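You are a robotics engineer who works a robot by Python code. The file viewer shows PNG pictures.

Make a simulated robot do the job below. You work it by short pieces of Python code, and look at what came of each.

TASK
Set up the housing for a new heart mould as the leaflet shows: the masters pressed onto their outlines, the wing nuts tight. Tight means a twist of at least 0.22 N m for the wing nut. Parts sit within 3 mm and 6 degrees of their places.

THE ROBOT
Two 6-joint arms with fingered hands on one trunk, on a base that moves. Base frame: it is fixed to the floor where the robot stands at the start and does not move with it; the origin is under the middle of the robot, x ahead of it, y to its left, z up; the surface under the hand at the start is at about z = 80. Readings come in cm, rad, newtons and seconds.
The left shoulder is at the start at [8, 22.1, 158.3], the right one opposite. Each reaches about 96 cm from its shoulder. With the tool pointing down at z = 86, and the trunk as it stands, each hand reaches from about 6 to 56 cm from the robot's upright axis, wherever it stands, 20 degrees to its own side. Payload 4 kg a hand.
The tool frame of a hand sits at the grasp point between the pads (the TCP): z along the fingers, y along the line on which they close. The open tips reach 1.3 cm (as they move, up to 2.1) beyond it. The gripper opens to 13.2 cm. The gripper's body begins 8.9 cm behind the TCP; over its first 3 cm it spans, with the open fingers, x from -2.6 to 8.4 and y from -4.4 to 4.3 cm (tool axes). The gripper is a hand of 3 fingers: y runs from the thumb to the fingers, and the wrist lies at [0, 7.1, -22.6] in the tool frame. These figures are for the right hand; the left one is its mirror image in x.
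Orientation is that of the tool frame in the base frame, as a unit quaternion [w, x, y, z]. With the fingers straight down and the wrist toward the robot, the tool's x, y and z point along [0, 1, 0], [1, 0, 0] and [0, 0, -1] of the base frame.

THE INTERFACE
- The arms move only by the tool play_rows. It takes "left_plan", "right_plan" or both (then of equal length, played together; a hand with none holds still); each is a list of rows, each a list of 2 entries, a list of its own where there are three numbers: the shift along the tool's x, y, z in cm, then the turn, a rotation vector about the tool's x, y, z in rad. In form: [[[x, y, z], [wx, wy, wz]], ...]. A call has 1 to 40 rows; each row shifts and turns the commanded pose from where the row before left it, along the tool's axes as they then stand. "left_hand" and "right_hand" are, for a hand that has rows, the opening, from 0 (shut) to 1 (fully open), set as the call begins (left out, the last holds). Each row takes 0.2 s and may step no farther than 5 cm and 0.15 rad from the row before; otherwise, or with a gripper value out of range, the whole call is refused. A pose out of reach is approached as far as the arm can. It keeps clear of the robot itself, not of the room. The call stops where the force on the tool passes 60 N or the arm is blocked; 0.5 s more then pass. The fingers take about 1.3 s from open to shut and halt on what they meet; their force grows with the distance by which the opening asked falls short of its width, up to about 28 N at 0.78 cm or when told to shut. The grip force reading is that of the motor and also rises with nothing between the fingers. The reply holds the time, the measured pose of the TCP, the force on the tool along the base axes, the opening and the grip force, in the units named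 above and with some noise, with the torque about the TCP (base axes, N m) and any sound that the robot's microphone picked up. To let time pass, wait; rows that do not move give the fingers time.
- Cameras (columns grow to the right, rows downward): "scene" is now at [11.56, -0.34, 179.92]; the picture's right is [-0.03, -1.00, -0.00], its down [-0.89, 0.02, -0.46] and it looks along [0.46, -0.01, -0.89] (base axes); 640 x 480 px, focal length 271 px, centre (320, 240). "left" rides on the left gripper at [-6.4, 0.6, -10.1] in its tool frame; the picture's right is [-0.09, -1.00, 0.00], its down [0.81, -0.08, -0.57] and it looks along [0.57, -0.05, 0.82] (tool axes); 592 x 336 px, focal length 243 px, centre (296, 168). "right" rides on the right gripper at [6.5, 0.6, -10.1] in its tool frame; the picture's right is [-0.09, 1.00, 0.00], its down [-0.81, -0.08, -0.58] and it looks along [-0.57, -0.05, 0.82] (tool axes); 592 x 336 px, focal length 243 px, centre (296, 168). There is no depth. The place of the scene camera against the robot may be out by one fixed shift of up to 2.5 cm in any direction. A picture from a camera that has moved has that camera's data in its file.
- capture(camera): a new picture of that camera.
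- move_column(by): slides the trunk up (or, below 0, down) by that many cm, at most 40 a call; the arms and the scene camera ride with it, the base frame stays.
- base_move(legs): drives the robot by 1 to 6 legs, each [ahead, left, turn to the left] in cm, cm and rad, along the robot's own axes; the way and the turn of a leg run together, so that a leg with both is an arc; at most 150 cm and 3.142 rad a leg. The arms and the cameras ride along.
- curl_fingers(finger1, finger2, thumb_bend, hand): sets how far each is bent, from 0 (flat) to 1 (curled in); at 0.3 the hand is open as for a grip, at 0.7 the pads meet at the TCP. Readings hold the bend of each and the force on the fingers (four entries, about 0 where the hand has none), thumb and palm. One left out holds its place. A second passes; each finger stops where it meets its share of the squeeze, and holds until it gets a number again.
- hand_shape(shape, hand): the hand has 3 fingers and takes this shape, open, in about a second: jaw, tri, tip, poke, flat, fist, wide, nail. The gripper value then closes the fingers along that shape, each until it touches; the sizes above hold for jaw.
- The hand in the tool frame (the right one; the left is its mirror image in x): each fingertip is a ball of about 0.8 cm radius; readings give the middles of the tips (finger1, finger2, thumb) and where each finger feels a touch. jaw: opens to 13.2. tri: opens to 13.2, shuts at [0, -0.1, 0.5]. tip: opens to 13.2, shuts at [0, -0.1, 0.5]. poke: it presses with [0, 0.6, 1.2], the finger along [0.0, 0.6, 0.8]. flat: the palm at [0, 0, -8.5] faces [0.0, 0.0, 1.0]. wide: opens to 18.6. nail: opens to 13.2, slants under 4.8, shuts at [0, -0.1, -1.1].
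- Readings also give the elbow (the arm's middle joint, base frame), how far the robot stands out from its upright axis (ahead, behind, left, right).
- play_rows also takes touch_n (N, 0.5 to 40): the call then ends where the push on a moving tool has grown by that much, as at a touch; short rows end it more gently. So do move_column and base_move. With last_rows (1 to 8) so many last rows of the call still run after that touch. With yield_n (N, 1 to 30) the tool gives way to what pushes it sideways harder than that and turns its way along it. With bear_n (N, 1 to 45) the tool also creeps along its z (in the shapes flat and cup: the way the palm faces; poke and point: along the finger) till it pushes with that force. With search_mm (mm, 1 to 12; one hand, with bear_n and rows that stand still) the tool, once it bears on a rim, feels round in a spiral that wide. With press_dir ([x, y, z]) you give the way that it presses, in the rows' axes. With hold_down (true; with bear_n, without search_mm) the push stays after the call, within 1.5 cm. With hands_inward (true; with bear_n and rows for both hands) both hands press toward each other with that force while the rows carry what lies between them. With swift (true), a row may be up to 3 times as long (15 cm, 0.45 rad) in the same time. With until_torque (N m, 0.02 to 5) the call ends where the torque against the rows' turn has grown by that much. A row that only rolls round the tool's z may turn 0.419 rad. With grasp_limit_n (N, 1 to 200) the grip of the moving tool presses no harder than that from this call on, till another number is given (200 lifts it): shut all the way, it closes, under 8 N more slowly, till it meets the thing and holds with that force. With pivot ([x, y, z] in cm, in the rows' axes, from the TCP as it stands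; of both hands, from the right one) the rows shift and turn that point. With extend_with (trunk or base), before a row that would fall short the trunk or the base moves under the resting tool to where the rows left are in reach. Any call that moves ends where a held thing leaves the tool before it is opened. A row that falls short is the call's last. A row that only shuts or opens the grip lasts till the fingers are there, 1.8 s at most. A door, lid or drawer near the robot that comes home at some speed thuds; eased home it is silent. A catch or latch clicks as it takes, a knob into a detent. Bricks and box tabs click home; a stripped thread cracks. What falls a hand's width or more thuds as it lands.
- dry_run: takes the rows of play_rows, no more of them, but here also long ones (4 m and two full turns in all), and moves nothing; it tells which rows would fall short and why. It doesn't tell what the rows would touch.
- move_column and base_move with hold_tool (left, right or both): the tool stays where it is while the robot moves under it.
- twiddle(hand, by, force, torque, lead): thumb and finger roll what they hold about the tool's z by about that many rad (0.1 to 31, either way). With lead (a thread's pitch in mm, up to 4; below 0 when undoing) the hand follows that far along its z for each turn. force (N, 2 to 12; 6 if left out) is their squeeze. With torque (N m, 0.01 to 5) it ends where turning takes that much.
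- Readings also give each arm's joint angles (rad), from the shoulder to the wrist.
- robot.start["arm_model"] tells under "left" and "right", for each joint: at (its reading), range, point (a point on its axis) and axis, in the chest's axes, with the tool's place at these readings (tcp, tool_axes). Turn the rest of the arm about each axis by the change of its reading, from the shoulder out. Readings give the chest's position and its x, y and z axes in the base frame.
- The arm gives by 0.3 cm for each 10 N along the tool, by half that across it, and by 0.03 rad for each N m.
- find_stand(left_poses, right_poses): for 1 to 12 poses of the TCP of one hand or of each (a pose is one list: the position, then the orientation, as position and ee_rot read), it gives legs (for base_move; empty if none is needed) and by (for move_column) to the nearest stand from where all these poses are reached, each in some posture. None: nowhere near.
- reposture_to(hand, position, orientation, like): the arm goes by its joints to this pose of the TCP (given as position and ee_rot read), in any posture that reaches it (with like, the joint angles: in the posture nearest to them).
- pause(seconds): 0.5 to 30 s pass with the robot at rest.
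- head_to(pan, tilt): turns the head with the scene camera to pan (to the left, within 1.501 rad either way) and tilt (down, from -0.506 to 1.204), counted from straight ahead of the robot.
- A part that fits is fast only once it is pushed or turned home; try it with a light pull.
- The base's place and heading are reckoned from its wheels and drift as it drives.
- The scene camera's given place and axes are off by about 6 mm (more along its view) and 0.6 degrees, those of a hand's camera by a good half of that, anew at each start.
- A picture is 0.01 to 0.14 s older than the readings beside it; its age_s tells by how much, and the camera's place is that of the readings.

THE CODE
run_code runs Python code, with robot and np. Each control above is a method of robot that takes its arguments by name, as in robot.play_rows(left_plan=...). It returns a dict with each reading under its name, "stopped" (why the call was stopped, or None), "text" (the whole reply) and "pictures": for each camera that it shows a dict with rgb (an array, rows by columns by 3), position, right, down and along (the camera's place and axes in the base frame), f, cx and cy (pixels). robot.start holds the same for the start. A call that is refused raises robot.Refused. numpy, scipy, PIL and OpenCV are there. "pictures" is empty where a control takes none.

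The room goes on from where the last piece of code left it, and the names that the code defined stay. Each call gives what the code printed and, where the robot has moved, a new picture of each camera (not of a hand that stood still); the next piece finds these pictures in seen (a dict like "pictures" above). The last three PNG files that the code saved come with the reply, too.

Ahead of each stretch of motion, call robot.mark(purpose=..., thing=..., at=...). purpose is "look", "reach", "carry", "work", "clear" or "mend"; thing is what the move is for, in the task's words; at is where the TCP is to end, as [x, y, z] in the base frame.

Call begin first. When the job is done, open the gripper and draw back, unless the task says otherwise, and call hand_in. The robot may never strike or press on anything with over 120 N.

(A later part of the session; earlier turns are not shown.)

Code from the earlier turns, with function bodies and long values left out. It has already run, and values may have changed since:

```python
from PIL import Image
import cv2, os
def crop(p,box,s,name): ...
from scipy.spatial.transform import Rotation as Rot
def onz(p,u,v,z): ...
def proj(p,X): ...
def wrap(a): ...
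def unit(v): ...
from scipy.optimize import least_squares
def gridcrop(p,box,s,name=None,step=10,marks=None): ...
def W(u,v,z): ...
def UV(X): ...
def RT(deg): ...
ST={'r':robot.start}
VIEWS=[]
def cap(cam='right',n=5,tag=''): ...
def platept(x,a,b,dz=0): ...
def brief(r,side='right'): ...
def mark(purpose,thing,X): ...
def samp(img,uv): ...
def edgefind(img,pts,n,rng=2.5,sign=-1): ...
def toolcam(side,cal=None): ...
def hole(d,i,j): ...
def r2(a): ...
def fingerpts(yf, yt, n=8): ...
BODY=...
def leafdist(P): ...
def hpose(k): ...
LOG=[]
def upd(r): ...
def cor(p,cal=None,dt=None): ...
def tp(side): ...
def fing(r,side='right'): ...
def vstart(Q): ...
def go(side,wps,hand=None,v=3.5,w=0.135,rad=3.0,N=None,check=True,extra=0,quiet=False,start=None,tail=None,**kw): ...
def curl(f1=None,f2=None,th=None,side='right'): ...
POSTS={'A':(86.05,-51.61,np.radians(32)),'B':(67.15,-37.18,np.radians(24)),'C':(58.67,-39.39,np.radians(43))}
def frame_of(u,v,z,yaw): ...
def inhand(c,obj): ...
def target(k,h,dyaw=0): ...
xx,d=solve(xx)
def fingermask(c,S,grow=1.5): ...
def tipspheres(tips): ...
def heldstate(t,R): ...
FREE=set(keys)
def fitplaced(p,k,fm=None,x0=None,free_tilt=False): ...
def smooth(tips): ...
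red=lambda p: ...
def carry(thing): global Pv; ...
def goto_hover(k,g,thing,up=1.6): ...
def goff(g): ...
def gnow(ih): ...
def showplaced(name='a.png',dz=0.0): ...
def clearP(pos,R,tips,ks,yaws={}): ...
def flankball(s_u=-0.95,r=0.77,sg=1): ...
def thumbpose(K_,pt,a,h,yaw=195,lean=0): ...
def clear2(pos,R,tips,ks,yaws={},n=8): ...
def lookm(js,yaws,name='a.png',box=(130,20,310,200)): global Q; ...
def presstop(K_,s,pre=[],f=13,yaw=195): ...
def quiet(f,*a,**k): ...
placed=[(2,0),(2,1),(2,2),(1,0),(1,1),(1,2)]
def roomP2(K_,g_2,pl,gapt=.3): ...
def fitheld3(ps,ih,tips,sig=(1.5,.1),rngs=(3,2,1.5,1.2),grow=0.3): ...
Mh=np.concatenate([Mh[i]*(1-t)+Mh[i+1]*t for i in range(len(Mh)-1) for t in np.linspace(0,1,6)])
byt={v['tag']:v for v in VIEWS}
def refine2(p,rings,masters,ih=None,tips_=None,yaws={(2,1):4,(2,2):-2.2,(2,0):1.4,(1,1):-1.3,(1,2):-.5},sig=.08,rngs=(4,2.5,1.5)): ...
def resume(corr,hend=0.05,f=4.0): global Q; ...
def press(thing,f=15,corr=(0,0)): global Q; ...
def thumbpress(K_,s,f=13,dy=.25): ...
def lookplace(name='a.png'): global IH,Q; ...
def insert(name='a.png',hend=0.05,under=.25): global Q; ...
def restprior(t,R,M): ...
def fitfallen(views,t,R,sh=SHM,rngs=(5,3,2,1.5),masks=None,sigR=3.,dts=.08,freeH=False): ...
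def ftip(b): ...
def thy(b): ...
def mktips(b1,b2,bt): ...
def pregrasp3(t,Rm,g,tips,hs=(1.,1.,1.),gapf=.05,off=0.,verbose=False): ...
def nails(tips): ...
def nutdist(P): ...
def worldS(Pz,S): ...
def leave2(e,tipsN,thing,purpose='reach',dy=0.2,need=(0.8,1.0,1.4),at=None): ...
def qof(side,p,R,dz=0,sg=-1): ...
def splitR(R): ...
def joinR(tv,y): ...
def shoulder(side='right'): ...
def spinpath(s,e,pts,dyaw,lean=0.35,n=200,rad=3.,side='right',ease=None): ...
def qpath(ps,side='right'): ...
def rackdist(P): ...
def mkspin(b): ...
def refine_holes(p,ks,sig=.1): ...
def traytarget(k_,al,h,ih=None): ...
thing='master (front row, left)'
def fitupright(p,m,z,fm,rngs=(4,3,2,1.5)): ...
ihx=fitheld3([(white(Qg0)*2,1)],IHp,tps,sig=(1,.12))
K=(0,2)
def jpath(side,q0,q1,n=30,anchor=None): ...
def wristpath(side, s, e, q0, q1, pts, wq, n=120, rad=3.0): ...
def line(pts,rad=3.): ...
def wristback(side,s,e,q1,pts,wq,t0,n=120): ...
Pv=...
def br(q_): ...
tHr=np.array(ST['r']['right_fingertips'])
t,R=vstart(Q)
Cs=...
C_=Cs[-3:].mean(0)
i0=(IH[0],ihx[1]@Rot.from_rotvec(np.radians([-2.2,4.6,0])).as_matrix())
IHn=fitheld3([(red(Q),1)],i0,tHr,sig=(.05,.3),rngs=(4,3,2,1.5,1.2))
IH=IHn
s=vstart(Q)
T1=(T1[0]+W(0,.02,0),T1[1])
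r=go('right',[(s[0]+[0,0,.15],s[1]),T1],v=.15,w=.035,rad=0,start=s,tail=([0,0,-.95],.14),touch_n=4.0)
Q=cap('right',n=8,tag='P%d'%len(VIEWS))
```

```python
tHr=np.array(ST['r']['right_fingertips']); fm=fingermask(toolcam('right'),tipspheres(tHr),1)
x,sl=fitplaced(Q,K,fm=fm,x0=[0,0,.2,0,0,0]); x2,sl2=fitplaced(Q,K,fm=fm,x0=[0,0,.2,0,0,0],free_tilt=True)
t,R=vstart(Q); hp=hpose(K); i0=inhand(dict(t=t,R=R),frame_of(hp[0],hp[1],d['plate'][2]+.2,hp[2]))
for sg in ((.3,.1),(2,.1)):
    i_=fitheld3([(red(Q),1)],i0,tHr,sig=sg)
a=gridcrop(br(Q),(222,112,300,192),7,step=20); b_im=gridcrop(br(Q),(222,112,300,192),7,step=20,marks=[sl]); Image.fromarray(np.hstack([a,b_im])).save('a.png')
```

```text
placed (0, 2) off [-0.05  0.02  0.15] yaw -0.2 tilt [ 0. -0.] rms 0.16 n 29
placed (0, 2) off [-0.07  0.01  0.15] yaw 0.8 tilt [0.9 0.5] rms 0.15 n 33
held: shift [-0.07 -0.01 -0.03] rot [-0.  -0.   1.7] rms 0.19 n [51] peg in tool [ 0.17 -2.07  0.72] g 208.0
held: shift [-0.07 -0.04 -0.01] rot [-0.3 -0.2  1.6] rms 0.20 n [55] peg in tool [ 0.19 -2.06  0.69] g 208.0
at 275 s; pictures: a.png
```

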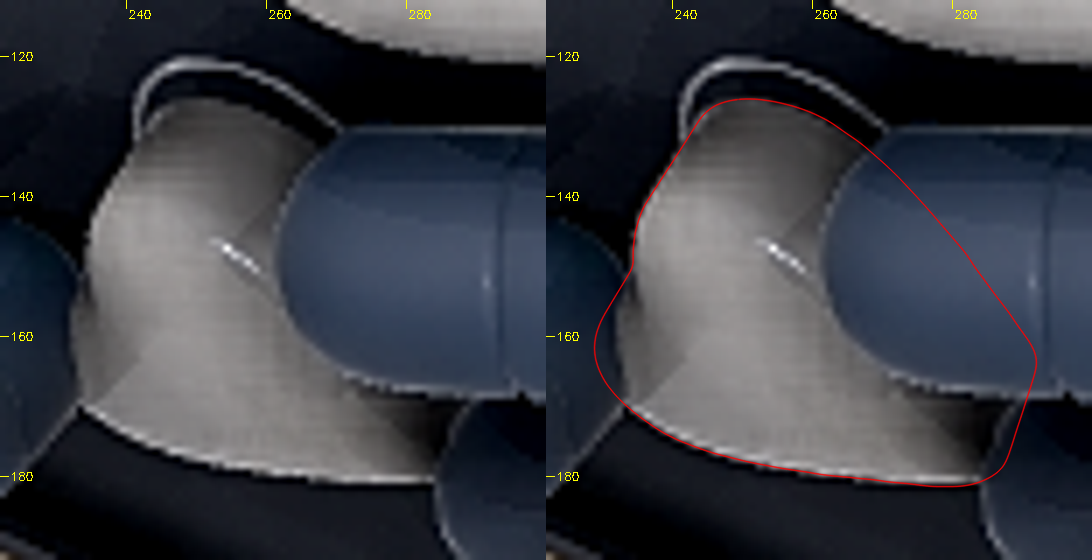

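```python
def press(thing,f=15,corr=(0,0)):
    global Q
    p0,R0_=tp('right'); mark('work',thing,p0-[0,0,.2])
    rows=[[[float(x) for x in R0_.T@(np.array([0,0,-.2])+(W(*corr,0) if i==0 else 0))],[0,0,0]] for i in range(9)]
    r=upd(robot.play_rows(right_plan=rows,touch_n=f)); brief(r); fing(r); print(r['right_bend'])
    Q=cap('right',tag='P%d'%len(VIEWS)); refine2(Q,[K],[(0,1),(1,2)],IH,sig=.15); print(heldstate(*vstart(Q))); showplaced(); return r
r=press(thing,f=14,corr=(.05,.02))
c=cor(Q); tHr=smooth(r['right_fingertips'])
for t_ in (tHr,mktips(.795,.75,.47)): print(clear2(c['t'],c['R'],t_,placed+[K]))
```

```text
t276.3 right uvz [ 46.65 -18.78  81.87] yaw 210.4 tilt [ 6.38 21.52] F [ 1.4 -1.8  3. ] w 2.32 gf 6.4 stop: stopped in row 6 (right hand): the force on the tool changed by as much as was asked; the commanded pose now lies on the row's line, as far along as the tool got
   > right_touch: [[0.73, -1.53, -0.09], [-0.86, -0.78, 0.25], [-0.12, -3.72, 0.4]]
   > heard: snap
   > stopped in row 6 (right hand): the force on the tool changed by as much as was asked; the commanded pose now lies on the row's line, as far along as the tool got
   tips [[1.21, -0.89, -1.06], [-1.16, -0.28, -0.34], [0.07, -4.32, 0.4]] ff [3.0, 3.6, 0.0, 0.1, 6.5, 0.0] T [0.04, -0.01, -0.05]
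[0.81, 0.76, 0.5]
plate fit: n [3, 32, 59] rms 0.31 dt [-0.19 -0.1  -0.15]
('off', array([-0.01,  0.02]), 'h -0.00', 'yaw -0.3', 'tilt', array([-0.6, -0.5]))
{'f(0, 1)': 0.46, 'f(0, 2)': -0.1, 't(1, 2)': 0.66, 't(0, 2)': -0.25, 'stud': 2.8}
{'f(0, 1)': 0.5, 'f(0, 2)': 0.08, 't(1, 2)': 0.58, 't(0, 2)': 0.16, 'stud': 2.8}
at 276 s; pictures: scene, a.png
```

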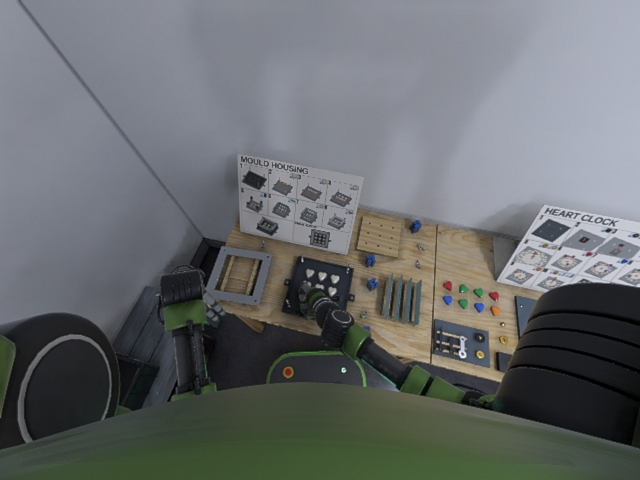

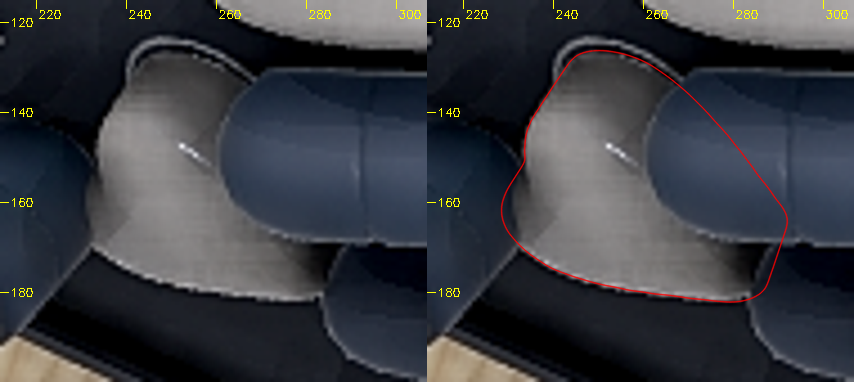

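```python
FREE.discard(K); placed.append(K)
p0,R0_=tp('right'); mark('clear',thing,p0+[0,0,2.2])
r=curl(0.794,0.749,0.468)
Q=cap('right',n=8,tag='P%d'%len(VIEWS)); refine2(Q,[K],[(0,1),(1,2)],IH,sig=.15); tHr=np.array(r['right_fingertips']); fm=fingermask(toolcam('right'),tipspheres(tHr),1); fitplaced(Q,K,fm=fm)
print([(i,v['tag'],v['cam']) for i,v in enumerate(VIEWS[:32])])
for nm,(u_,v_,a_) in list(POSTS.items())+[('D',(42,-40,0))]:
    X=W(u_,v_,84.9); out=[]
    for i,v in enumerate(VIEWS):
        if v['cam']!='right': continue
        c_=cor(v); px=proj(c_,X); dep=(X-c_['position'])@c_['along']
        if dep>0 and 15<px[0]<577 and 10<px[1]<326 and dep<26: out.append((v['tag'],px.round().astype(int).tolist(),int(dep)))
    print(nm,out)
```

```text
t277.2 right uvz [ 46.66 -18.81  81.91] yaw 210.5 tilt [ 5.83 21.07] F [ 0.5 -0.2  6. ] w 3.09 gf 3.1 stop: None
   > left_mean force: [0.04, -0.18, 0.09]
   > right_mean force: [0.75, -0.33, 4.35]
   > right_touch: [[1.37, 1.66, -0.58], [-0.68, 0.01, 0.27], -]
   tips [[1.19, -0.74, -0.65], [-1.13, -0.05, -0.17], [-0.03, -5.1, 0.38]] ff [1.5, 4.1, 0.0, 0.1, 0.1, 0.0] T [-0.03, 0.03, 0.02]
   bend [0.79, 0.76, 0.47]
plate fit: n [1, 31, 67] rms 0.29 dt [-0.2  -0.03 -0.1 ]
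placed (0, 2) off [-0.01 -0.    0.03] yaw 0.7 tilt [-0.  0.] rms 0.15 n 51
[(0, 'R1', 'right'), (1, 'L1', 'left'), (2, 'R2', 'right'), (3, 'L2', 'left'), (4, 'S1', 'scene'), (5, 'R3', 'right'), (6, 'L3', 'left'), (7, 'S2', 'scene'), (8, 'R4', 'right'), (9, 'R5', 'right'), (10, 'L4', 'left'), (11, 'R6', 'right'), (12, '', 'scene'), (13, 'R7', 'right'), (14, 'R8', 'right'), (15, 'R9', 'right'), (16, '', 'scene'), (17, '', 'left'), (18, 'R10', 'right'), (19, 'R11', 'right'), (20, 'R12', 'right'), (21, 'R13', 'right'), (22, 'R14', 'right'), (23, 'R15', 'right'), (24, 'R16', 'right'), (25, 'R17', 'right'), (26, 'R18', 'right'), (27, 'R18', 'right'), (28, 'R18', 'right'), (29, 'R19', 'right'), (30, 'R20', 'right'), (31, 'R21', 'right')]
A [('R4', [159, 47], 23), ('R5', [96, 69], 16), ('R6', [16, 126], 11), ('R9', [33, 159], 12), ('R10', [75, 130], 14), ('R11', [83, 123], 10), ('R12', [32, 156], 8), ('R13', [34, 158], 9), ('R14', [45, 151], 9), ('R15', [46, 151], 9), ('R16', [85, 126], 11), ('R17', [111, 109], 12), ('R18', [112, 110], 13), ('R18', [112, 110], 13), ('R18', [112, 110], 13), ('R19', [112, 110], 13), ('R20', [48, 131], 12), ('R23', [15, 148], 10), ('R24', [61, 130], 12), ('T80', [75, 46], 9), ('T81', [75, 46], 9), ('G82', [22, 58], 8), ('L83', [74, 47], 9)]
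B [('R1', [504, 29], 19), ('R5', [425, 137], 18), ('R6', [482, 192], 13), ('R7', [535, 199], 10), ('R8', [533, 199], 10), ('R9', [497, 166], 12), ('R10', [465, 136], 14), ('R17', [559, 73], 12), ('R18', [557, 74], 12), ('R18', [557, 74], 12), ('R18', [557, 74], 12), ('R19', [557, 74], 12), ('P1', [71, 187], 16), ('P2', [16, 206], 14), ('T54', [429, 78], 8), ('G55', [446, 101], 6), ('L56', [426, 83], 7), ('P57', [104, 235], 20), ('P58', [81, 260], 18), ('P59', [76, 269], 18), ('P60', [75, 269], 18), ('P61', [76, 267], 18), ('P84', [103, 226], 23), ('P85', [82, 242], 21), ('P86', [77, 250], 21), ('P87', [77, 250], 21), ('P88', [76, 252], 21), ('P89', [76, 252], 21), ('P90', [68, 231], 23), ('P95', [65, 225], 22), ('P96', [32, 253], 20), ('P97', [33, 252], 20), ('P98', [41, 248], 21), ('F99', [348, 211], 20), ('F100', [340, 220], 20), ('F101', [337, 226], 19), ('G102', [337, 225], 19), ('L103', [349, 301], 14), ('T105', [188, 218], 18), ('G106', [175, 247], 16), ('G107', [175, 246], 16), ('L108', [193, 214], 18)]
C [('R1', [393, 61], 20), ('R3', [168, 68], 21), ('R4', [472, 40], 23), ('R5', [556, 60], 15), ('P57', [47, 145], 15), ('P84', [56, 163], 17), ('P85', [24, 179], 15), ('F99', [454, 207], 20), ('F100', [449, 221], 19), ('F101', [450, 226], 18), ('G102', [451, 226], 18), ('T105', [241, 260], 24), ('G106', [232, 284], 23), ('G107', [233, 284], 23), ('L108', [242, 257], 25)]
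D [('R1', [189, 73], 19)]
at 277 s; pictures: scene, right
```

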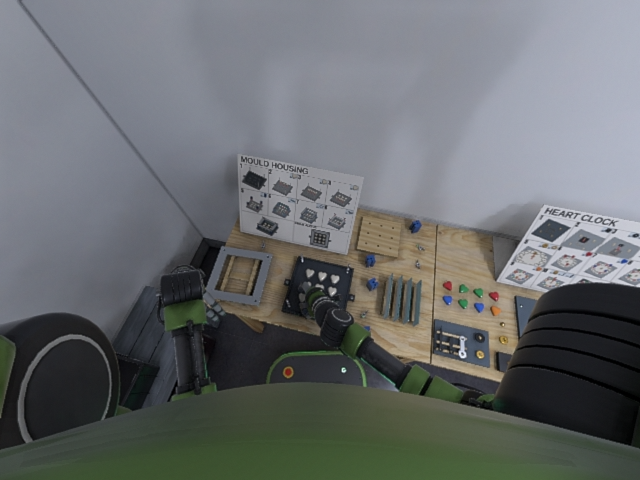

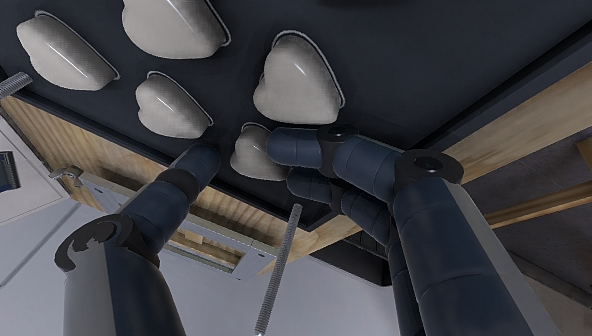

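```python
c=cor(Q)
for p_ in r['right_touch'][:2]: X=c['t']+c['R']@np.array(p_); print((UV(X)-UV(hole(d,0,1))).round(2),(UV(X)-UV(hole(d,0,2))).round(2))
fitplaced(Q,(0,1),fm=fm); fitplaced(Q,(1,2),fm=fm)
ims=[]
for tg,box in (('R1',(130,10,290,170)),('R1',(340,0,500,160)),('R3',(100,10,260,170)),('T54',(370,10,530,170)),('T80',(20,0,180,160)),('R6',(420,120,580,280))):
    ims.append(gridcrop(byt.get(tg) or [v for v in VIEWS if v['tag']==tg][0],box,3,step=20))
Image.fromarray(np.vstack([np.hstack(ims[:3]),np.hstack(ims[3:])])).save('a.png')
```

```text
[-2.63  1.33 -0.15] [-2.55 -3.17 -0.15]
[-2.32  4.07  0.05] [-2.23 -0.43  0.05]
placed (0, 1) off [-0.    0.05 -0.03] yaw 0.3 tilt [ 0.  -0.1] rms 0.23 n 70
placed (1, 2) off [ 0.03  0.05 -0.02] yaw -1.6 tilt [0.1 0. ] rms 0.21 n 69
at 277 s; pictures: a.png
```

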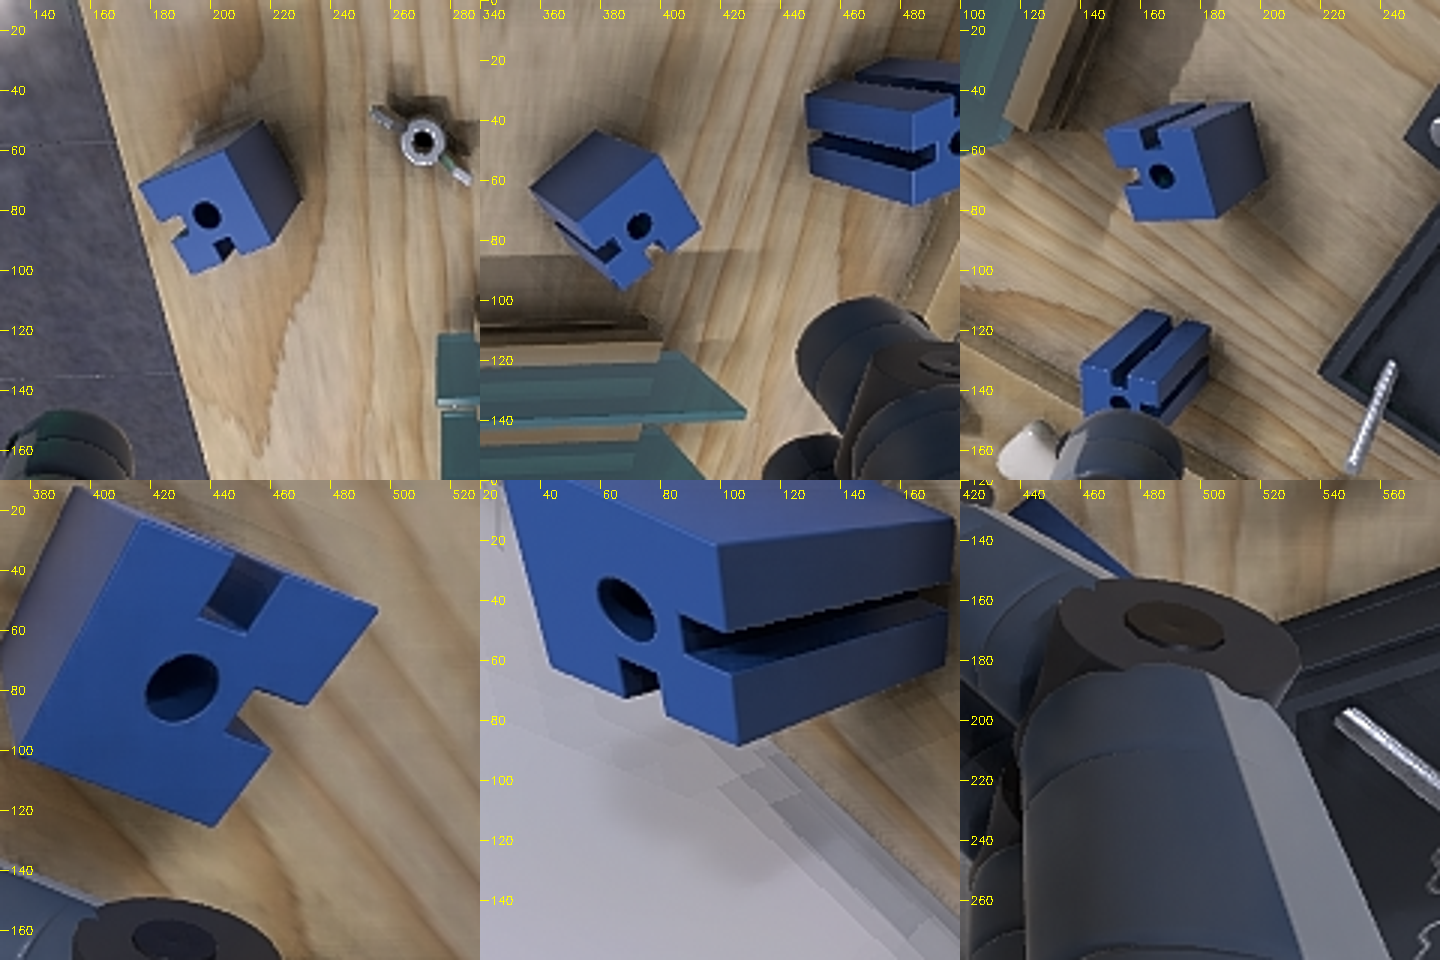

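```python
def postpoly(a=1.28,sw=.24,sd=.6):
    # post frame: slots face +x and +y ; outline counter-clockwise
    return np.array([(-a,-a),(a,-a),(a,-sw),(a-sd,-sw),(a-sd,sw),(a,sw),(a,a),(sw,a),(sw,a-sd),(-sw,a-sd),(-sw,a),(-a,a)],float)
def postframe(x): return frame_of(x[0],x[1],x[2],x[3])     # x[2] = top z, x[3] = heading of the first slot
def segs(P,step=.2,trim=.12):
    pts=[];nr=[]
    for a,b in zip(P,np.roll(P,-1,0)):
        L=np.linalg.norm(b-a); t=(b-a)/L
        for s_ in np.linspace(trim,L-trim,max(2,int(L/step))): pts.append(a+t*s_); nr.append([t[1],-t[0]])
    return np.array(pts),np.array(nr)
def blue(p): q=p['rgb'].astype(np.float32); return q[...,2]-q[...,0]*.6
def postedges(c,t,R,img,rng,dims=(1.28,.24,.6,.365),fm=None,vertical=0):
    P,N=segs(postpoly(*dims[:3])); th=np.linspace(0,2*np.pi,16,endpoint=False); Cc=np.c_[np.cos(th),np.sin(th)]
    P=np.vstack([P,Cc*dims[3]]); N=np.vstack([N,-Cc]); Tn=np.c_[-N[:,1],N[:,0]]
    X=t+np.c_[P,np.zeros(len(P))]@R.T; uv=proj(c,X); tg=proj(c,X+np.c_[Tn,np.zeros(len(P))]@R.T*.05)-uv; tg/=np.linalg.norm(tg,axis=1)[:,None]; n=np.c_[tg[:,1],-tg[:,0]]
    o=proj(c,X+np.c_[N,np.zeros(len(P))]@R.T*.05)-uv; n*=np.sign((n*o).sum(1))[:,None]
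    tt_,gs=edgefind(img,uv,n,rng); e=uv+n*tt_[:,None]; w=np.clip((gs-5)/15,0,1)*((uv[:,0]>4)&(uv[:,0]<588)&(uv[:,1]>4)&(uv[:,1]<332))
    if fm is not None: w=w*((samp(fm,e)+samp(fm,e-n)+samp(fm,e+n))<.2)
    return P,n,e,w
def postpts(dims):
    P,N=segs(postpoly(*dims[:3])); return P
def fitpost(views,x,rngs=(5,3,2,1.5),zsig=.05,masks=None,verbose=True):
    x=np.array(x,float); z0=x[2]; cs=[cor(v) for v in views]; y=np.r_[x,np.zeros(3*len(cs))]
    for rng in rngs:
        obs=[]
        for i,c in enumerate(cs):
            t,R=postframe(y); obs.append(postedges(c,t-y[4+3*i:7+3*i],R,blue(c),rng,fm=None if masks is None else masks[i]))
        def f(y):
            t,R=postframe(y); return np.r_[np.concatenate([((proj(c,t-y[4+3*i:7+3*i]+np.c_[P,np.zeros(len(P))]@R.T)-e)*n).sum(1)*w*.5 for i,(c,(P,n,e,w)) in enumerate(zip(cs,obs))]),y[4:]/(.08 if len(cs)>1 else .002)*.3,(y[2]-z0)/zsig*.3]
        o=least_squares(f,y,loss='soft_l1',f_scale=.3); y=o.x
    N=sum(len(a[0]) for a in obs)
    if verbose: print('post',y[:3].round(2),'slot heading %.1f'%(np.degrees(y[3])%360),'rms %.2f'%np.sqrt((o.fun[:N]**2).sum()/sum(((a[3]*.5)**2).sum() for a in obs)),[int((a[3]>0).sum()) for a in obs],'dts',y[4:].round(2))
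    t,R=postframe(y); PP_=np.c_[postpoly(),np.zeros(12)][list(range(12))+[0]]
    return y[:4],[proj(c,t-y[4+3*i:7+3*i]+PP_@R.T) for i,c in enumerate(cs)]
V={v['tag']:v for v in VIEWS if v['cam']=='right'}
c=cor(V['R1']); cc=[UV(onz(c,*p_,84.93)) for p_ in ((176,72),(204,56),(220,90),(194,101))]; print(np.round(cc,2),UV(onz(c,198.5,81.5,84.93)))
Dc=np.mean(cc,0); e1=(np.array(cc[2])+cc[3])/2-Dc; e2=(np.array(cc[0])+cc[3])/2-Dc; print(np.degrees(np.arctan2(e1[1],e1[0]))%360,np.degrees(np.arctan2(e2[1],e2[0]))%360)
hD=min(np.degrees(np.arctan2(e1[1],e1[0]))%360,np.degrees(np.arctan2(e2[1],e2[0]))%360)
PX={}; ims=[]
for nm,x0,tg in (('A',[86.05,-51.61,84.93,np.radians(32)],['R10','R17','T80','L83']),('B',[67.15,-37.18,84.93,np.radians(114)],['R1','R5','T54','L56']),('C',[58.67,-39.39,84.93,np.radians(223)],['R1','R3','R4']),('D',[Dc[0],Dc[1],84.93,np.radians(hD)],['R1'])):
    PX[nm],sl=fitpost([V[t_] for t_ in tg],x0); c0=sl[0].mean(0).astype(int); ims.append(gridcrop(V[tg[0]],(c0[0]-45,c0[1]-45,c0[0]+45,c0[1]+45),4,step=20,marks=[sl[0]]))
Image.fromarray(np.hstack(ims)).save('a.png')
```

```text
[[ 41.05 -39.88  84.93]
 [ 43.49 -38.74  84.93]
 [ 44.25 -41.38  84.93]
 [ 41.91 -42.25  84.93]] [ 42.64470808 -40.64906761  84.93      ]
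287.8191132993702 202.7949560174302
post [ 86.01 -51.66  84.96] slot heading 31.7 rms 0.47 [72, 72, 65, 66] dts [-0.03 -0.04  0.09  0.03 -0.03 -0.01 -0.01  0.05 -0.06  0.01  0.02 -0.1 ]
post [ 67.13 -37.24  85.08] slot heading 114.4 rms 0.56 [31, 72, 72, 72] dts [ 0.45 -0.13  0.02 -0.08  0.03 -0.03 -0.   -0.02 -0.07 -0.02  0.1  -0.09]
post [ 58.76 -39.5   85.01] slot heading 222.6 rms 0.45 [13, 72, 72] dts [-0.15  0.13 -0.06  0.05 -0.06 -0.02  0.03 -0.02 -0.05]
post [ 42.68 -40.68  84.95] slot heading 199.6 rms 0.46 [72] dts [ 0. -0. -0.]
at 277 s; pictures: a.png
```

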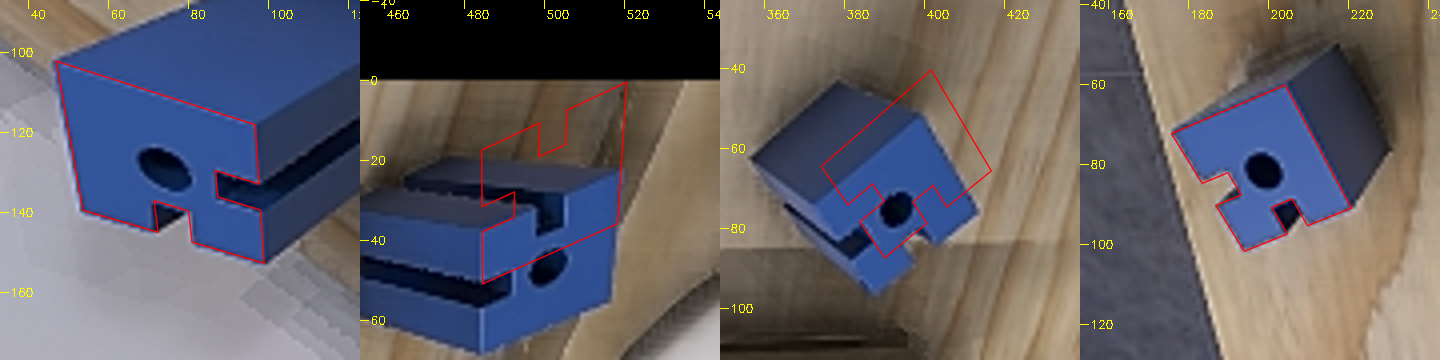

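```python
PX['B'],_=fitpost([V[t_] for t_ in ['R5','T54','L56']],[67.15,-37.18,84.93,np.radians(114)]); PX['C'],_=fitpost([V[t_] for t_ in ['R3','R4','R5']],[58.67,-39.39,84.93,np.radians(223)])
c=cor(V['R1']); gB=UV(onz(c,500,46,84.95)); gC=UV(onz(c,393,75,84.95))
b1,_=fitpost([V['R1']],[gB[0],gB[1],84.95,np.radians(114)]); c1,_=fitpost([V['R1']],[gC[0],gC[1],84.95,np.radians(223)])
print(PX['B'][:2]-b1[:2],PX['C'][:2]-c1[:2])
S=cap('scene',n=10,tag='S%d'%len(VIEWS))
for nm in 'ABCD':
    X=W(*PX[nm][:3]); px=proj(S,X); print(nm,px.round(1))
crop(S,(345,245,395,345),9,'a.png')
# studs: which stored views show them
ST_={}
for nm,(a,b) in dict(FR=(-1,-1),FL=(-1,1),BR=(1,-1),BL=(1,1)).items():
    X0=platept(d['plate'],a*8.2,b*8.2); X1=X0+[0,0,7]; out=[]
    for v in VIEWS:
        if v['cam']!='right' or v['tag']=='R1' or 'dt' not in v: continue
        c_=cor(v); ok=[]
        for X in (X0,X1):
            px=proj(c_,X); dep=(X-c_['position'])@c_['along']; ok.append(dep>0 and 8<px[0]<584 and 8<px[1]<328 and dep<24)
        if any(ok): out.append(v['tag']+('b' if ok[0] else '')+('t' if ok[1] else ''))
    print(nm,out)
```

```text
post [ 67.15 -37.3   85.11] slot heading 114.4 rms 0.55 [72, 72, 72] dts [-0.06  0.   -0.04  0.03 -0.07 -0.04  0.02  0.06 -0.07]
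post [ 58.77 -39.48  85.09] slot heading 222.4 rms 0.44 [72, 72, 69] dts [ 0.09 -0.05 -0.01  0.    0.01 -0.05 -0.1   0.03 -0.14]
post [ 67.34 -38.42  85.05] slot heading 112.9 rms 0.41 [72] dts [ 0. -0. -0.]
post [ 58.85 -40.5   84.98] slot heading 222.0 rms 0.48 [72] dts [-0. -0. -0.]
[-0.19078678  1.12207449] [-0.07120575  1.02151866]
A [423.8 224.9]
B [377.  260.8]
C [379.3 285. ]
D [374.5 335.4]
FR ['R3t', 'P79b', 'P84bt', 'P85bt', 'P86bt', 'P87b', 'P88b', 'P89b', 'P90b']
FL ['R3t', 'P43b', 'P44b', 'P45b', 'P46b', 'T47b', 'P51b', 'P52b', 'P53b', 'P65b', 'P66b', 'P67b', 'P72bt', 'P73b', 'P74b', 'P75bt', 'P76bt', 'P77bt', 'P78b', 'P79b', 'P84b', 'P85b', 'P86b', 'P87b', 'P88b', 'P89b', 'P90b', 'P95bt', 'P96b', 'P97b', 'P98b', 'P109bt', 'P110bt', 'P111bt', 'P112b', 'P113b', 'P114b']
BR ['R3t', 'R5bt', 'R6b', 'R10b', 'P1bt', 'P2bt', 'P3bt', 'P4bt', 'P57bt', 'P58bt', 'P59b', 'P60b', 'P61b', 'P65b', 'P66b', 'P67b', 'P84bt', 'P85bt', 'P86bt', 'P87bt', 'P88bt', 'P89bt', 'P90bt', 'P95bt', 'P96bt', 'P97bt', 'P98bt', 'T105t']
BL ['P1b', 'P2b', 'P3b', 'P4b', 'P43bt', 'P44b', 'P45b', 'P46b', 'T47b', 'P51bt', 'P52bt', 'P53bt', 'P57b', 'P58b', 'P59b', 'P60b', 'P61b', 'P65bt', 'P66b', 'P67b', 'P72bt', 'P73bt', 'P74bt', 'P75bt', 'P76bt', 'P77bt', 'P78b', 'P79b', 'P85b', 'P86b', 'P87b', 'P88b', 'P89b', 'P95b', 'P96b', 'P97b', 'P98b', 'P109b', 'P110b', 'P111b', 'P112b', 'P113b', 'P114b']
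at 277 s; pictures: a.png
```

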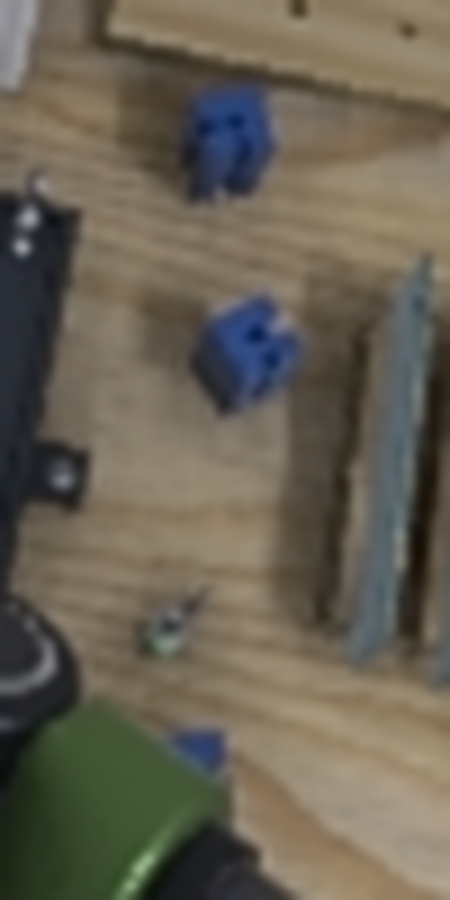

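```python
PX['D'][:2]+=[.1,.85]; PX['D'][3]+=np.radians(.8)
for nm in 'ABCD': PX[nm][2]=85.0
POSTS={nm:(PX[nm][0],PX[nm][1],PX[nm][3]) for nm in 'ABCD'}
SG=dict(FR=(-1,-1),FL=(-1,1),BR=(1,-1),BL=(1,1))
def cylsil(c,X0,h,r):
    th=np.linspace(0,2*np.pi,40); Cc=np.c_[np.cos(th),np.sin(th),0*th]*r; P=np.vstack([proj(c,X0+Cc),proj(c,X0+Cc+[0,0,h])]).astype(np.float32)
    H=cv2.convexHull(P)[:,0]; return np.vstack([H,H[:1]])
def studcrop(v,nm,a=8.2,h=7.0,r=.3,s=5,pad=14,X0=None):
    c=cor(v); X0=platept(d['plate'],SG[nm][0]*a,SG[nm][1]*a) if X0 is None else X0; sl=cylsil(c,X0,h,r); p0,p1=proj(c,X0),proj(c,X0+[0,0,h]); dv=unit(p1-p0); nv=np.array([-dv[1],dv[0]]); L=np.linalg.norm(p1-p0)+2*pad; s=min(s,1400/L)
    xs=(np.arange(int(L*s))+.5)/s-pad; ys=(np.arange(int(36*s))+.5)/s-18; G=(p0+xs[None,:,None]*dv+ys[:,None,None]*nv).astype(np.float32)
    im=cv2.remap(br(v)['rgb'],G[...,0]-.5,G[...,1]-.5,cv2.INTER_CUBIC); q=np.c_[((sl-p0)@dv+pad)*s-.5,((sl-p0)@nv+18)*s-.5]
    cv2.polylines(im,[np.round(q*16).astype(np.int32)],True,(255,0,0),1,cv2.LINE_AA,4); cv2.putText(im,nm+' '+v['tag'],(2,12),0,.5,(255,255,0),1)
    return np.pad(im,((0,2),(0,1400-im.shape[1]),(0,0)))
Image.fromarray(np.vstack([studcrop(V[t_],nm) for nm,t_ in (('FR','P84'),('FR','P85'),('FL','P111'),('FL','P75'),('BL','P75'),('BL','P76'),('BL','P52'),('BR','P1'),('BR','R5'))])).save('a.png')
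```

```text
at 277 s; pictures: a.png
```

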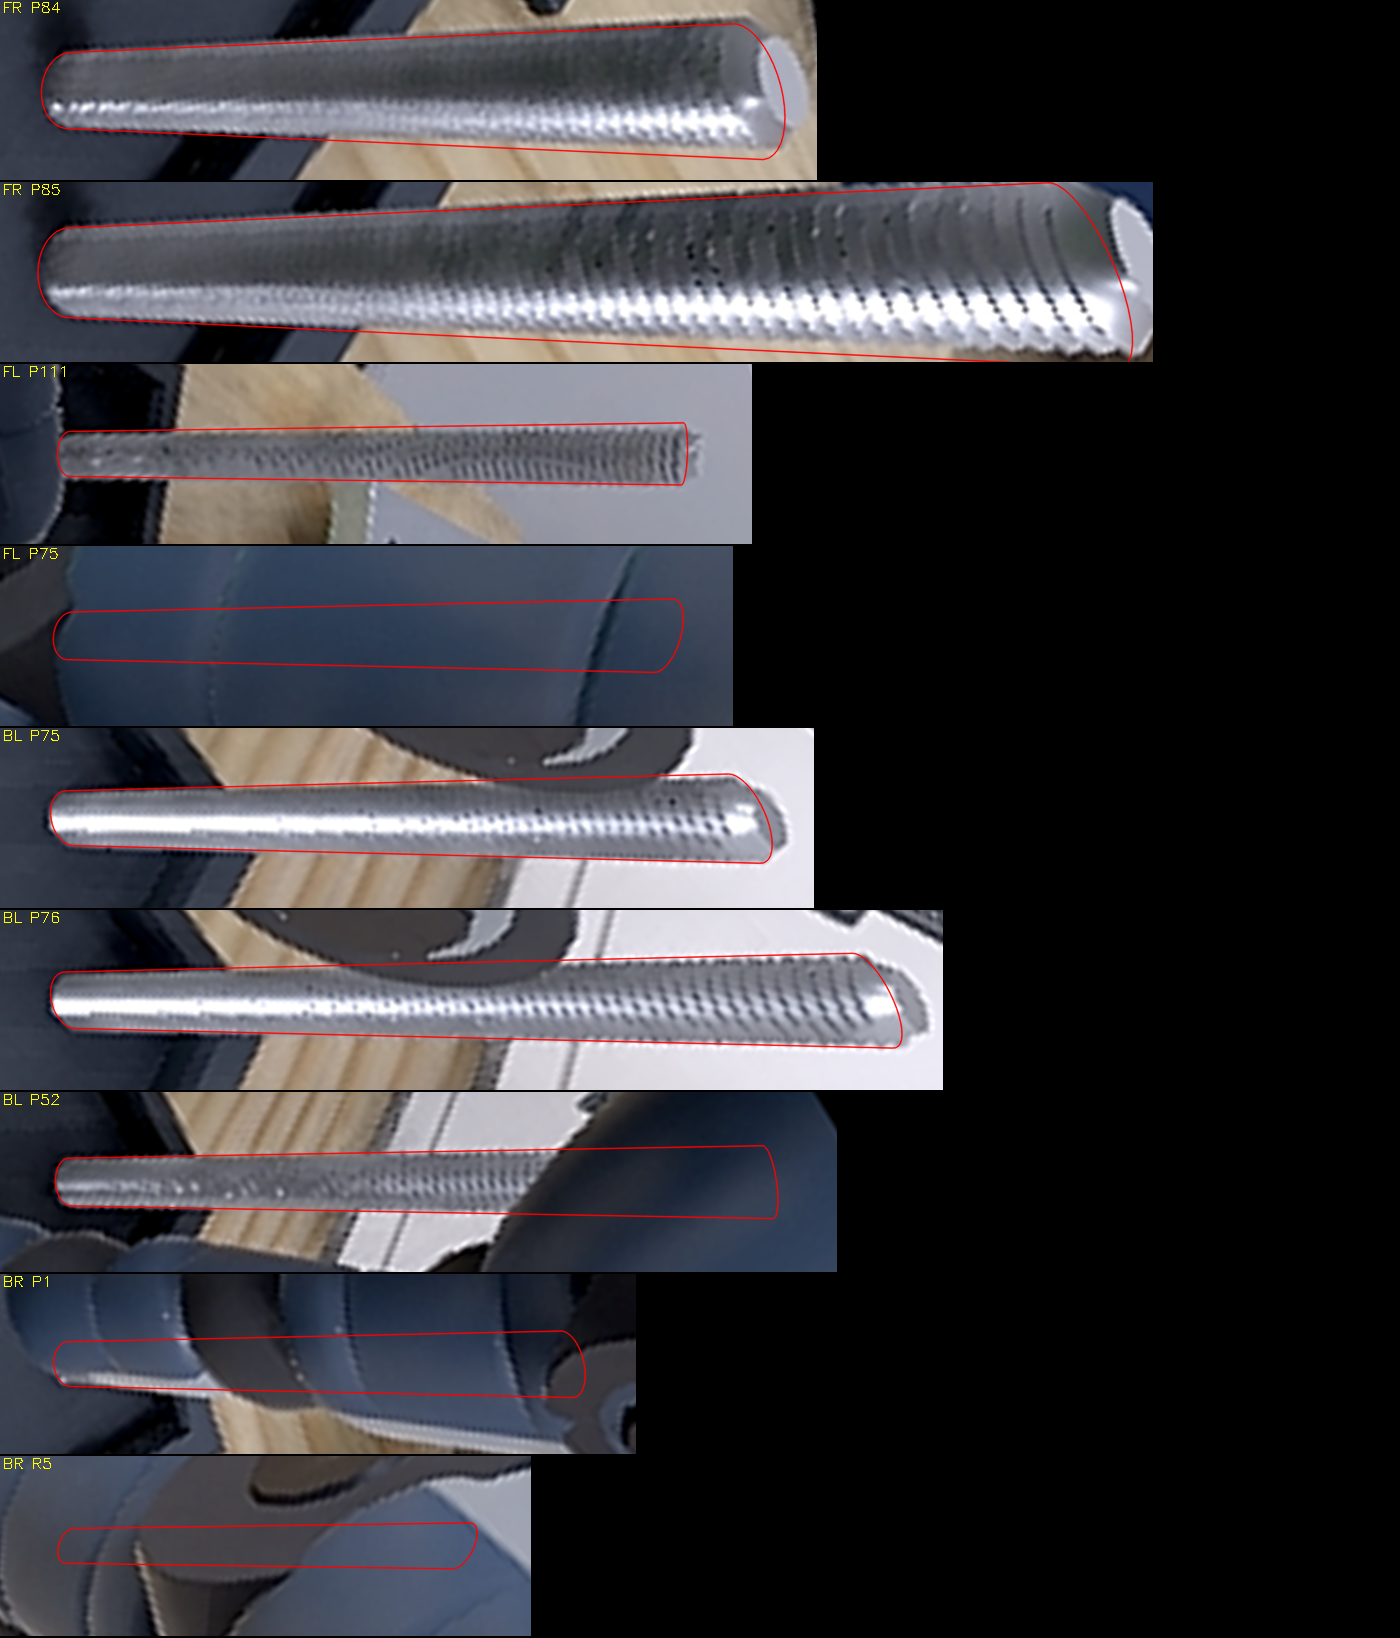

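```python
ZP=d['plate'][2]; PYAW=np.degrees(d['plate'][3]); ZSTUD=ZP+7.13
def studxy(nm): return UV(platept(d['plate'],SG[nm][0]*8.2,SG[nm][1]*8.2))[:2]
def studs(): return [studxy(nm) for nm in SG]
TGT=dict(BL=180,BR=90,FL=270,FR=0)
def RR(yaw,roll=0,lean=0): return RT(yaw)@Rot.from_rotvec([np.radians(lean),0,0]).as_matrix()@Rot.from_rotvec([0,np.radians(roll),0]).as_matrix()
def mg2(X,R,dz): return tuple(round(float(qof('right',X,R,dz,sg)[1]),2) for sg in (-1,1))
print('roll -20 moves the body toward',UV(-RR(91,-20)[:,2]).round(2))
for nm,st,yp in (('A','FR',121.7),('B','BR',114.4),('C','FL',132.4),('D','BL',200.4),('B','BL',114.4),('A','BR',121.7),('D','FL',110.4),('D','BR',200.4)):
    dl=np.degrees(wrap(np.radians(TGT[st]+PYAW)-PX[nm][3])); sx=studxy(st)
    for roll in (0,-15,-25,-35):
        if roll and abs(yp+dl-181)<5 and nm!='D': continue
        print(nm,st,'%.0f->%.0f roll %d'%(yp,yp+dl,roll),[(dz,mg2(W(*PX[nm][:2],83.5),RR(yp,roll),dz),mg2(W(*sx,93.5),RR(yp+dl,roll),dz),mg2(W(*sx,85),RR(yp+dl,roll),dz)) for dz in (0,4.5,9)])
```

```text
roll -20 moves the body toward [-0.34 -0.01  0.94]
A FR 122->91 roll 0 [(0, (0.77, 0.43), (-0.35, -0.35), (-0.13, -0.12)), (4.5, (0.34, 0.34), (-0.23, -0.23), (-0.0, -0.0)), (9, (-9.0, -9.0), (-0.11, -0.11), (0.12, 0.08))]
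A FR 122->91 roll -15 [(0, (1.04, 0.34), (-0.28, -0.28), (-0.07, -0.07)), (4.5, (0.8, 0.44), (-0.17, -0.17), (0.04, 0.04)), (9, (0.31, 0.31), (-0.06, -0.06), (0.16, 0.13))]
A FR 122->91 roll -25 [(0, (1.12, 0.29), (-0.26, -0.26), (-0.06, -0.06)), (4.5, (0.9, 0.42), (-0.16, -0.16), (0.05, -0.01)), (9, (0.54, 0.54), (-0.05, -0.05), (0.17, -0.08))]
A FR 122->91 roll -35 [(0, (1.15, 0.26), (-0.26, -0.26), (-0.07, -0.13)), (4.5, (0.92, 0.45), (-0.16, -0.16), (0.04, -0.07)), (9, (0.57, 0.57), (-0.06, -0.14), (0.16, 0.01))]
B BR 114->91 roll 0 [(0, (0.45, 0.42), (-0.15, -0.15), (0.05, 0.05)), (4.5, (0.56, 0.42), (-0.04, -0.04), (0.17, 0.17)), (9, (0.68, 0.44), (0.07, 0.07), (0.31, 0.25))]
B BR 114->91 roll -15 [(0, (0.64, 0.46), (-0.03, -0.03), (0.16, 0.16)), (4.5, (0.74, 0.48), (0.06, 0.06), (0.26, 0.26)), (9, (0.85, 0.52), (0.17, 0.17), (0.38, 0.36))]
B BR 114->91 roll -25 [(0, (0.79, 0.52), (0.04, 0.04), (0.22, 0.22)), (4.5, (0.88, 0.56), (0.13, 0.13), (0.32, 0.32)), (9, (0.98, 0.62), (0.23, 0.23), (0.43, 0.28))]
B BR 114->91 roll -35 [(0, (0.9, 0.62), (0.11, 0.11), (0.27, 0.27)), (4.5, (0.94, 0.64), (0.19, 0.19), (0.36, 0.18)), (9, (1.01, 0.49), (0.28, 0.27), (0.46, 0.07))]
C FL 132->181 roll 0 [(0, (0.6, 0.42), (0.42, 0.39), (0.61, 0.4)), (4.5, (0.7, 0.43), (0.52, 0.39), (0.71, 0.42)), (9, (0.8, 0.46), (0.62, 0.4), (0.81, 0.45))]
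D BL 200->181 roll 0 [(0, (0.44, 0.18), (0.65, 0.28), (0.86, 0.33)), (4.5, (0.49, 0.25), (0.76, 0.3), (0.98, 0.38)), (9, (0.55, 0.34), (0.88, 0.33), (0.92, 0.45))]
D BL 200->181 roll -15 [(0, (0.18, 0.2), (0.82, 0.12), (0.99, 0.19)), (4.5, (0.28, 0.28), (0.93, 0.15), (1.08, 0.24)), (9, (0.42, 0.41), (1.0, 0.19), (1.08, 0.33))]
D BL 200->181 roll -25 [(0, (0.46, 0.46), (0.78, 0.0), (0.99, 0.07)), (4.5, (0.52, 0.52), (0.91, 0.03), (1.07, 0.13)), (9, (0.58, 0.58), (0.99, 0.08), (1.11, 0.25))]
D BL 200->181 roll -35 [(0, (0.53, 0.53), (0.77, -0.14), (0.93, -0.09)), (4.5, (0.59, 0.59), (0.9, -0.12), (1.0, -0.03)), (9, (0.66, 0.66), (0.94, -0.09), (1.08, 0.1))]
B BL 114->181 roll 0 [(0, (0.45, 0.42), (0.66, 0.28), (0.86, 0.33)), (4.5, (0.56, 0.42), (0.76, 0.3), (0.98, 0.38)), (9, (0.68, 0.44), (0.88, 0.33), (0.92, 0.45))]
A BR 122->181 roll 0 [(0, (0.77, 0.43), (0.53, 0.14), (0.65, 0.19)), (4.5, (0.34, 0.34), (0.59, 0.16), (0.72, 0.24)), (9, (-9.0, -9.0), (0.65, 0.2), (0.82, 0.3))]
D FL 110->181 roll 0 [(0, (0.16, 0.16), (0.42, 0.39), (0.61, 0.4)), (4.5, (0.26, 0.26), (0.52, 0.39), (0.71, 0.42)), (9, (0.37, 0.27), (0.62, 0.4), (0.81, 0.45))]
D FL 110->181 roll -15 [(0, (0.24, 0.24), (0.6, 0.33), (0.85, 0.37)), (4.5, (0.34, 0.33), (0.73, 0.35), (0.86, 0.42)), (9, (0.44, 0.33), (0.86, 0.38), (0.86, 0.48))]
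D FL 110->181 roll -25 [(0, (0.24, 0.19), (0.56, 0.3), (0.82, 0.38)), (4.5, (0.33, 0.12), (0.69, 0.34), (0.9, 0.45)), (9, (0.42, 0.05), (0.84, 0.39), (0.9, 0.54))]
D FL 110->181 roll -35 [(0, (0.17, -0.12), (0.55, 0.29), (0.82, 0.42)), (4.5, (0.26, -0.09), (0.69, 0.35), (0.86, 0.53)), (9, (0.36, -0.01), (0.82, 0.43), (0.91, 0.68))]
D BR 200->91 roll 0 [(0, (0.44, 0.18), (-0.15, -0.15), (0.05, 0.05)), (4.5, (0.49, 0.25), (-0.05, -0.05), (0.17, 0.17)), (9, (0.55, 0.34), (0.07, 0.07), (0.31, 0.25))]
D BR 200->91 roll -15 [(0, (0.18, 0.2), (-0.04, -0.03), (0.16, 0.16)), (4.5, (0.28, 0.28), (0.06, 0.06), (0.26, 0.26)), (9, (0.42, 0.41), (0.17, 0.17), (0.38, 0.36))]
D BR 200->91 roll -25 [(0, (0.46, 0.46), (0.04, 0.04), (0.22, 0.22)), (4.5, (0.52, 0.52), (0.13, 0.13), (0.32, 0.32)), (9, (0.58, 0.58), (0.23, 0.23), (0.43, 0.28))]
D BR 200->91 roll -35 [(0, (0.53, 0.53), (0.11, 0.11), (0.27, 0.27)), (4.5, (0.59, 0.59), (0.19, 0.19), (0.36, 0.18)), (9, (0.66, 0.66), (0.28, 0.27), (0.46, 0.07))]
at 277 s; pictures: none, as the robot has not moved
```

```python
last=None
for L_ in LOG:
    sh=L_.get('right_shape')
    if sh!=last: print(L_.get('t'),sh,L_.get('right_width'),L_.get('right_fingertips')); last=sh
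for L_ in LOG:
    if L_.get('right_shape') in ('tip','jaw','nail') and L_['right_width']<8: print(L_['t'],L_['right_shape'],L_['right_width'],L_['right_bend'],L_['right_fingertips'])
def jawS(w): return np.vstack([fingerpts(w/2+.8,w/2+.85,6),BODY])
def postdist(P,skip=()):
    out=[9.]
    for nm,(u,v,a,*z_) in POSTS.items():
        if nm in skip: continue
        Q_=np.maximum(np.abs((P[:,:2]-[u,v])@r2(a))-1.3,0); out.append((np.sqrt((Q_**2).sum(1)+np.maximum(P[:,2]-(z_[0] if z_ else 85.05),0)**2)-P[:,3]).min())
    return min(out)
def studdist(P,skip=()): return min((np.hypot(np.linalg.norm(P[:,:2]-studxy(nm),axis=1),np.maximum(P[:,2]-ZSTUD,0))-P[:,3]-.3).min() for nm in SG if nm not in skip)
ASG=(('C','FL',132.4),('B','BL',114.4),('A','BR',121.7),('D','FR',110.4))
for nm,st,yp in ASG:
    dl=np.degrees(wrap(np.radians(TGT[st]+PYAW)-PX[nm][3])); P0=(W(*PX[nm][:2],83.7),RT(yp)); P1=(W(*studxy(st),85.4),RT(yp+dl)); a=worldS(P0,jawS(4.4)); b=worldS(P1,jawS(4.4))
    print(nm,st,'pick: stud %.1f post %.1f leaf %.1f rack %.1f'%(studdist(a),postdist(a,[nm]),leafdist(a),rackdist(a)),'| place: leaf %.1f post %.1f'%(leafdist(b),postdist(b,[nm])),mg2(*P1,0),mg2(P1[0]+[0,0,8],P1[1],0))
```

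```text
24.3 tip 3.74 [[1.23, 2.68, 0.46], [-1.17, 2.66, 0.52], [0.03, -2.83, 0.41]]
43.4 nail 13.07 [[1.21, 6.57, 0.83], [-1.23, 6.83, 0.74], [-0.07, -7.19, 0.45]]
47.5 fingers 3.36 [[1.26, 1.93, -0.71], [-1.18, 2.03, -0.65], [-0.04, -2.7, -0.56]]
24.3 tip 3.74 [0.58, 0.58, 0.59] [[1.23, 2.68, 0.46], [-1.17, 2.66, 0.52], [0.03, -2.83, 0.41]]
24.8 tip 3.74 [0.58, 0.58, 0.59] [[1.23, 2.68, 0.46], [-1.17, 2.66, 0.52], [0.03, -2.83, 0.41]]
26.4 tip 2.15 [0.64, 0.64, 0.63] [[1.22, 1.76, 0.45], [-1.22, 1.81, 0.46], [0.01, -1.73, 0.3]]
28.3 tip 0.32 [0.69, 0.7, 0.69] [[1.25, 0.99, 0.53], [-1.2, 0.87, 0.44], [-0.01, -0.98, 0.43]]
29.1 tip 0.0 [0.72, 0.73, 0.73] [[1.2, 0.23, 0.32], [-1.19, 0.2, 0.41], [-0.04, -0.34, 0.24]]
30.3 tip 5.22 [0.54, 0.54, 0.54] [[1.21, 3.37, 0.55], [-1.17, 3.47, 0.5], [0.04, -3.5, 0.43]]
31.8 tip 3.82 [0.59, 0.59, 0.58] [[1.24, 2.66, 0.47], [-1.14, 2.75, 0.49], [-0.02, -2.81, 0.38]]
34.6 tip 3.2 [0.6, 0.6, 0.6] [[1.21, 2.48, 0.54], [-1.24, 2.58, 0.59], [-0.03, -2.45, 0.38]]
36.3 tip 2.07 [0.64, 0.64, 0.63] [[1.2, 1.76, 0.47], [-1.26, 1.81, 0.57], [-0.02, -2.02, 0.39]]
37.8 tip 2.06 [0.64, 0.64, 0.63] [[1.23, 1.82, 0.55], [-1.17, 1.78, 0.59], [0.07, -1.83, 0.42]]
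39.8 tip 2.06 [0.64, 0.64, 0.63] [[1.23, 1.73, 0.53], [-1.17, 1.78, 0.59], [-0.03, -1.97, 0.39]]
41.5 tip 0.84 [0.67, 0.69, 0.67] [[1.21, 1.28, 0.54], [-1.23, 1.0, 0.54], [-0.04, -1.28, 0.36]]
42.5 tip 0.0 [0.72, 0.72, 0.72] [[1.2, 0.35, 0.42], [-1.08, 0.24, 0.41], [-0.03, -0.54, 0.26]]
46.1 nail 3.49 [0.64, 0.64, 0.48] [[1.24, 2.63, -1.07], [-1.19, 2.62, -1.14], [0.01, -2.61, -1.21]]
C FL pick: stud 5.6 post 5.2 leaf 13.0 rack 0.1 | place: leaf 20.1 post 9.0 (0.6, 0.4) (0.42, 0.39)
B BL pick: stud 2.9 post 5.3 leaf 5.5 rack 4.6 | place: leaf 5.9 post 9.0 (0.85, 0.33) (0.66, 0.28)
A BR pick: stud 26.5 post 9.0 leaf 13.9 rack 16.1 | place: leaf 5.8 post 5.4 (0.64, 0.19) (0.53, 0.14)
D FR pick: stud 3.8 post 9.0 leaf 24.6 rack 2.6 | place: leaf 21.3 post 9.0 (0.6, 0.33) (0.36, 0.29)
at 277 s; pictures: none, as the robot has not moved
```

```python
a=gridcrop(V['R1'],(260,90,480,260),3,step=20); b_=gridcrop(V['T105'],(270,190,430,320),510/130,step=20)
Image.fromarray(np.hstack([a,b_[:510]])).save('a.png')
a=gridcrop(V['F99'],(420,0,592,200),4,step=20); b_=gridcrop(V['L103'],(440,50,592,300),3.2,step=20)
Image.fromarray(np.hstack([a,b_])).save('b.png')
for v in VIEWS:
    if v['cam']!='right': continue
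    c_=cor(v); X=W(56,-46,85); px=proj(c_,X); dep=(X-c_['position'])@c_['along']
    if dep>0 and 0<px[0]<592 and 0<px[1]<336: print(v['tag'],px.round(),int(dep),end='; ')
crop(S,(375,265,435,335),12,'c.png')
```

```text
R1 [352. 136.] 23; R2 [ 65. 222.] 33; F99 [573. 177.] 14; F100 [578. 205.] 14; F101 [588. 214.] 13; G102 [588. 214.] 13; T105 [305. 279.] 25; G106 [300. 304.] 24; G107 [301. 304.] 24; L108 [305. 277.] 26;
at 277 s; pictures: a.png, b.png, c.png
```

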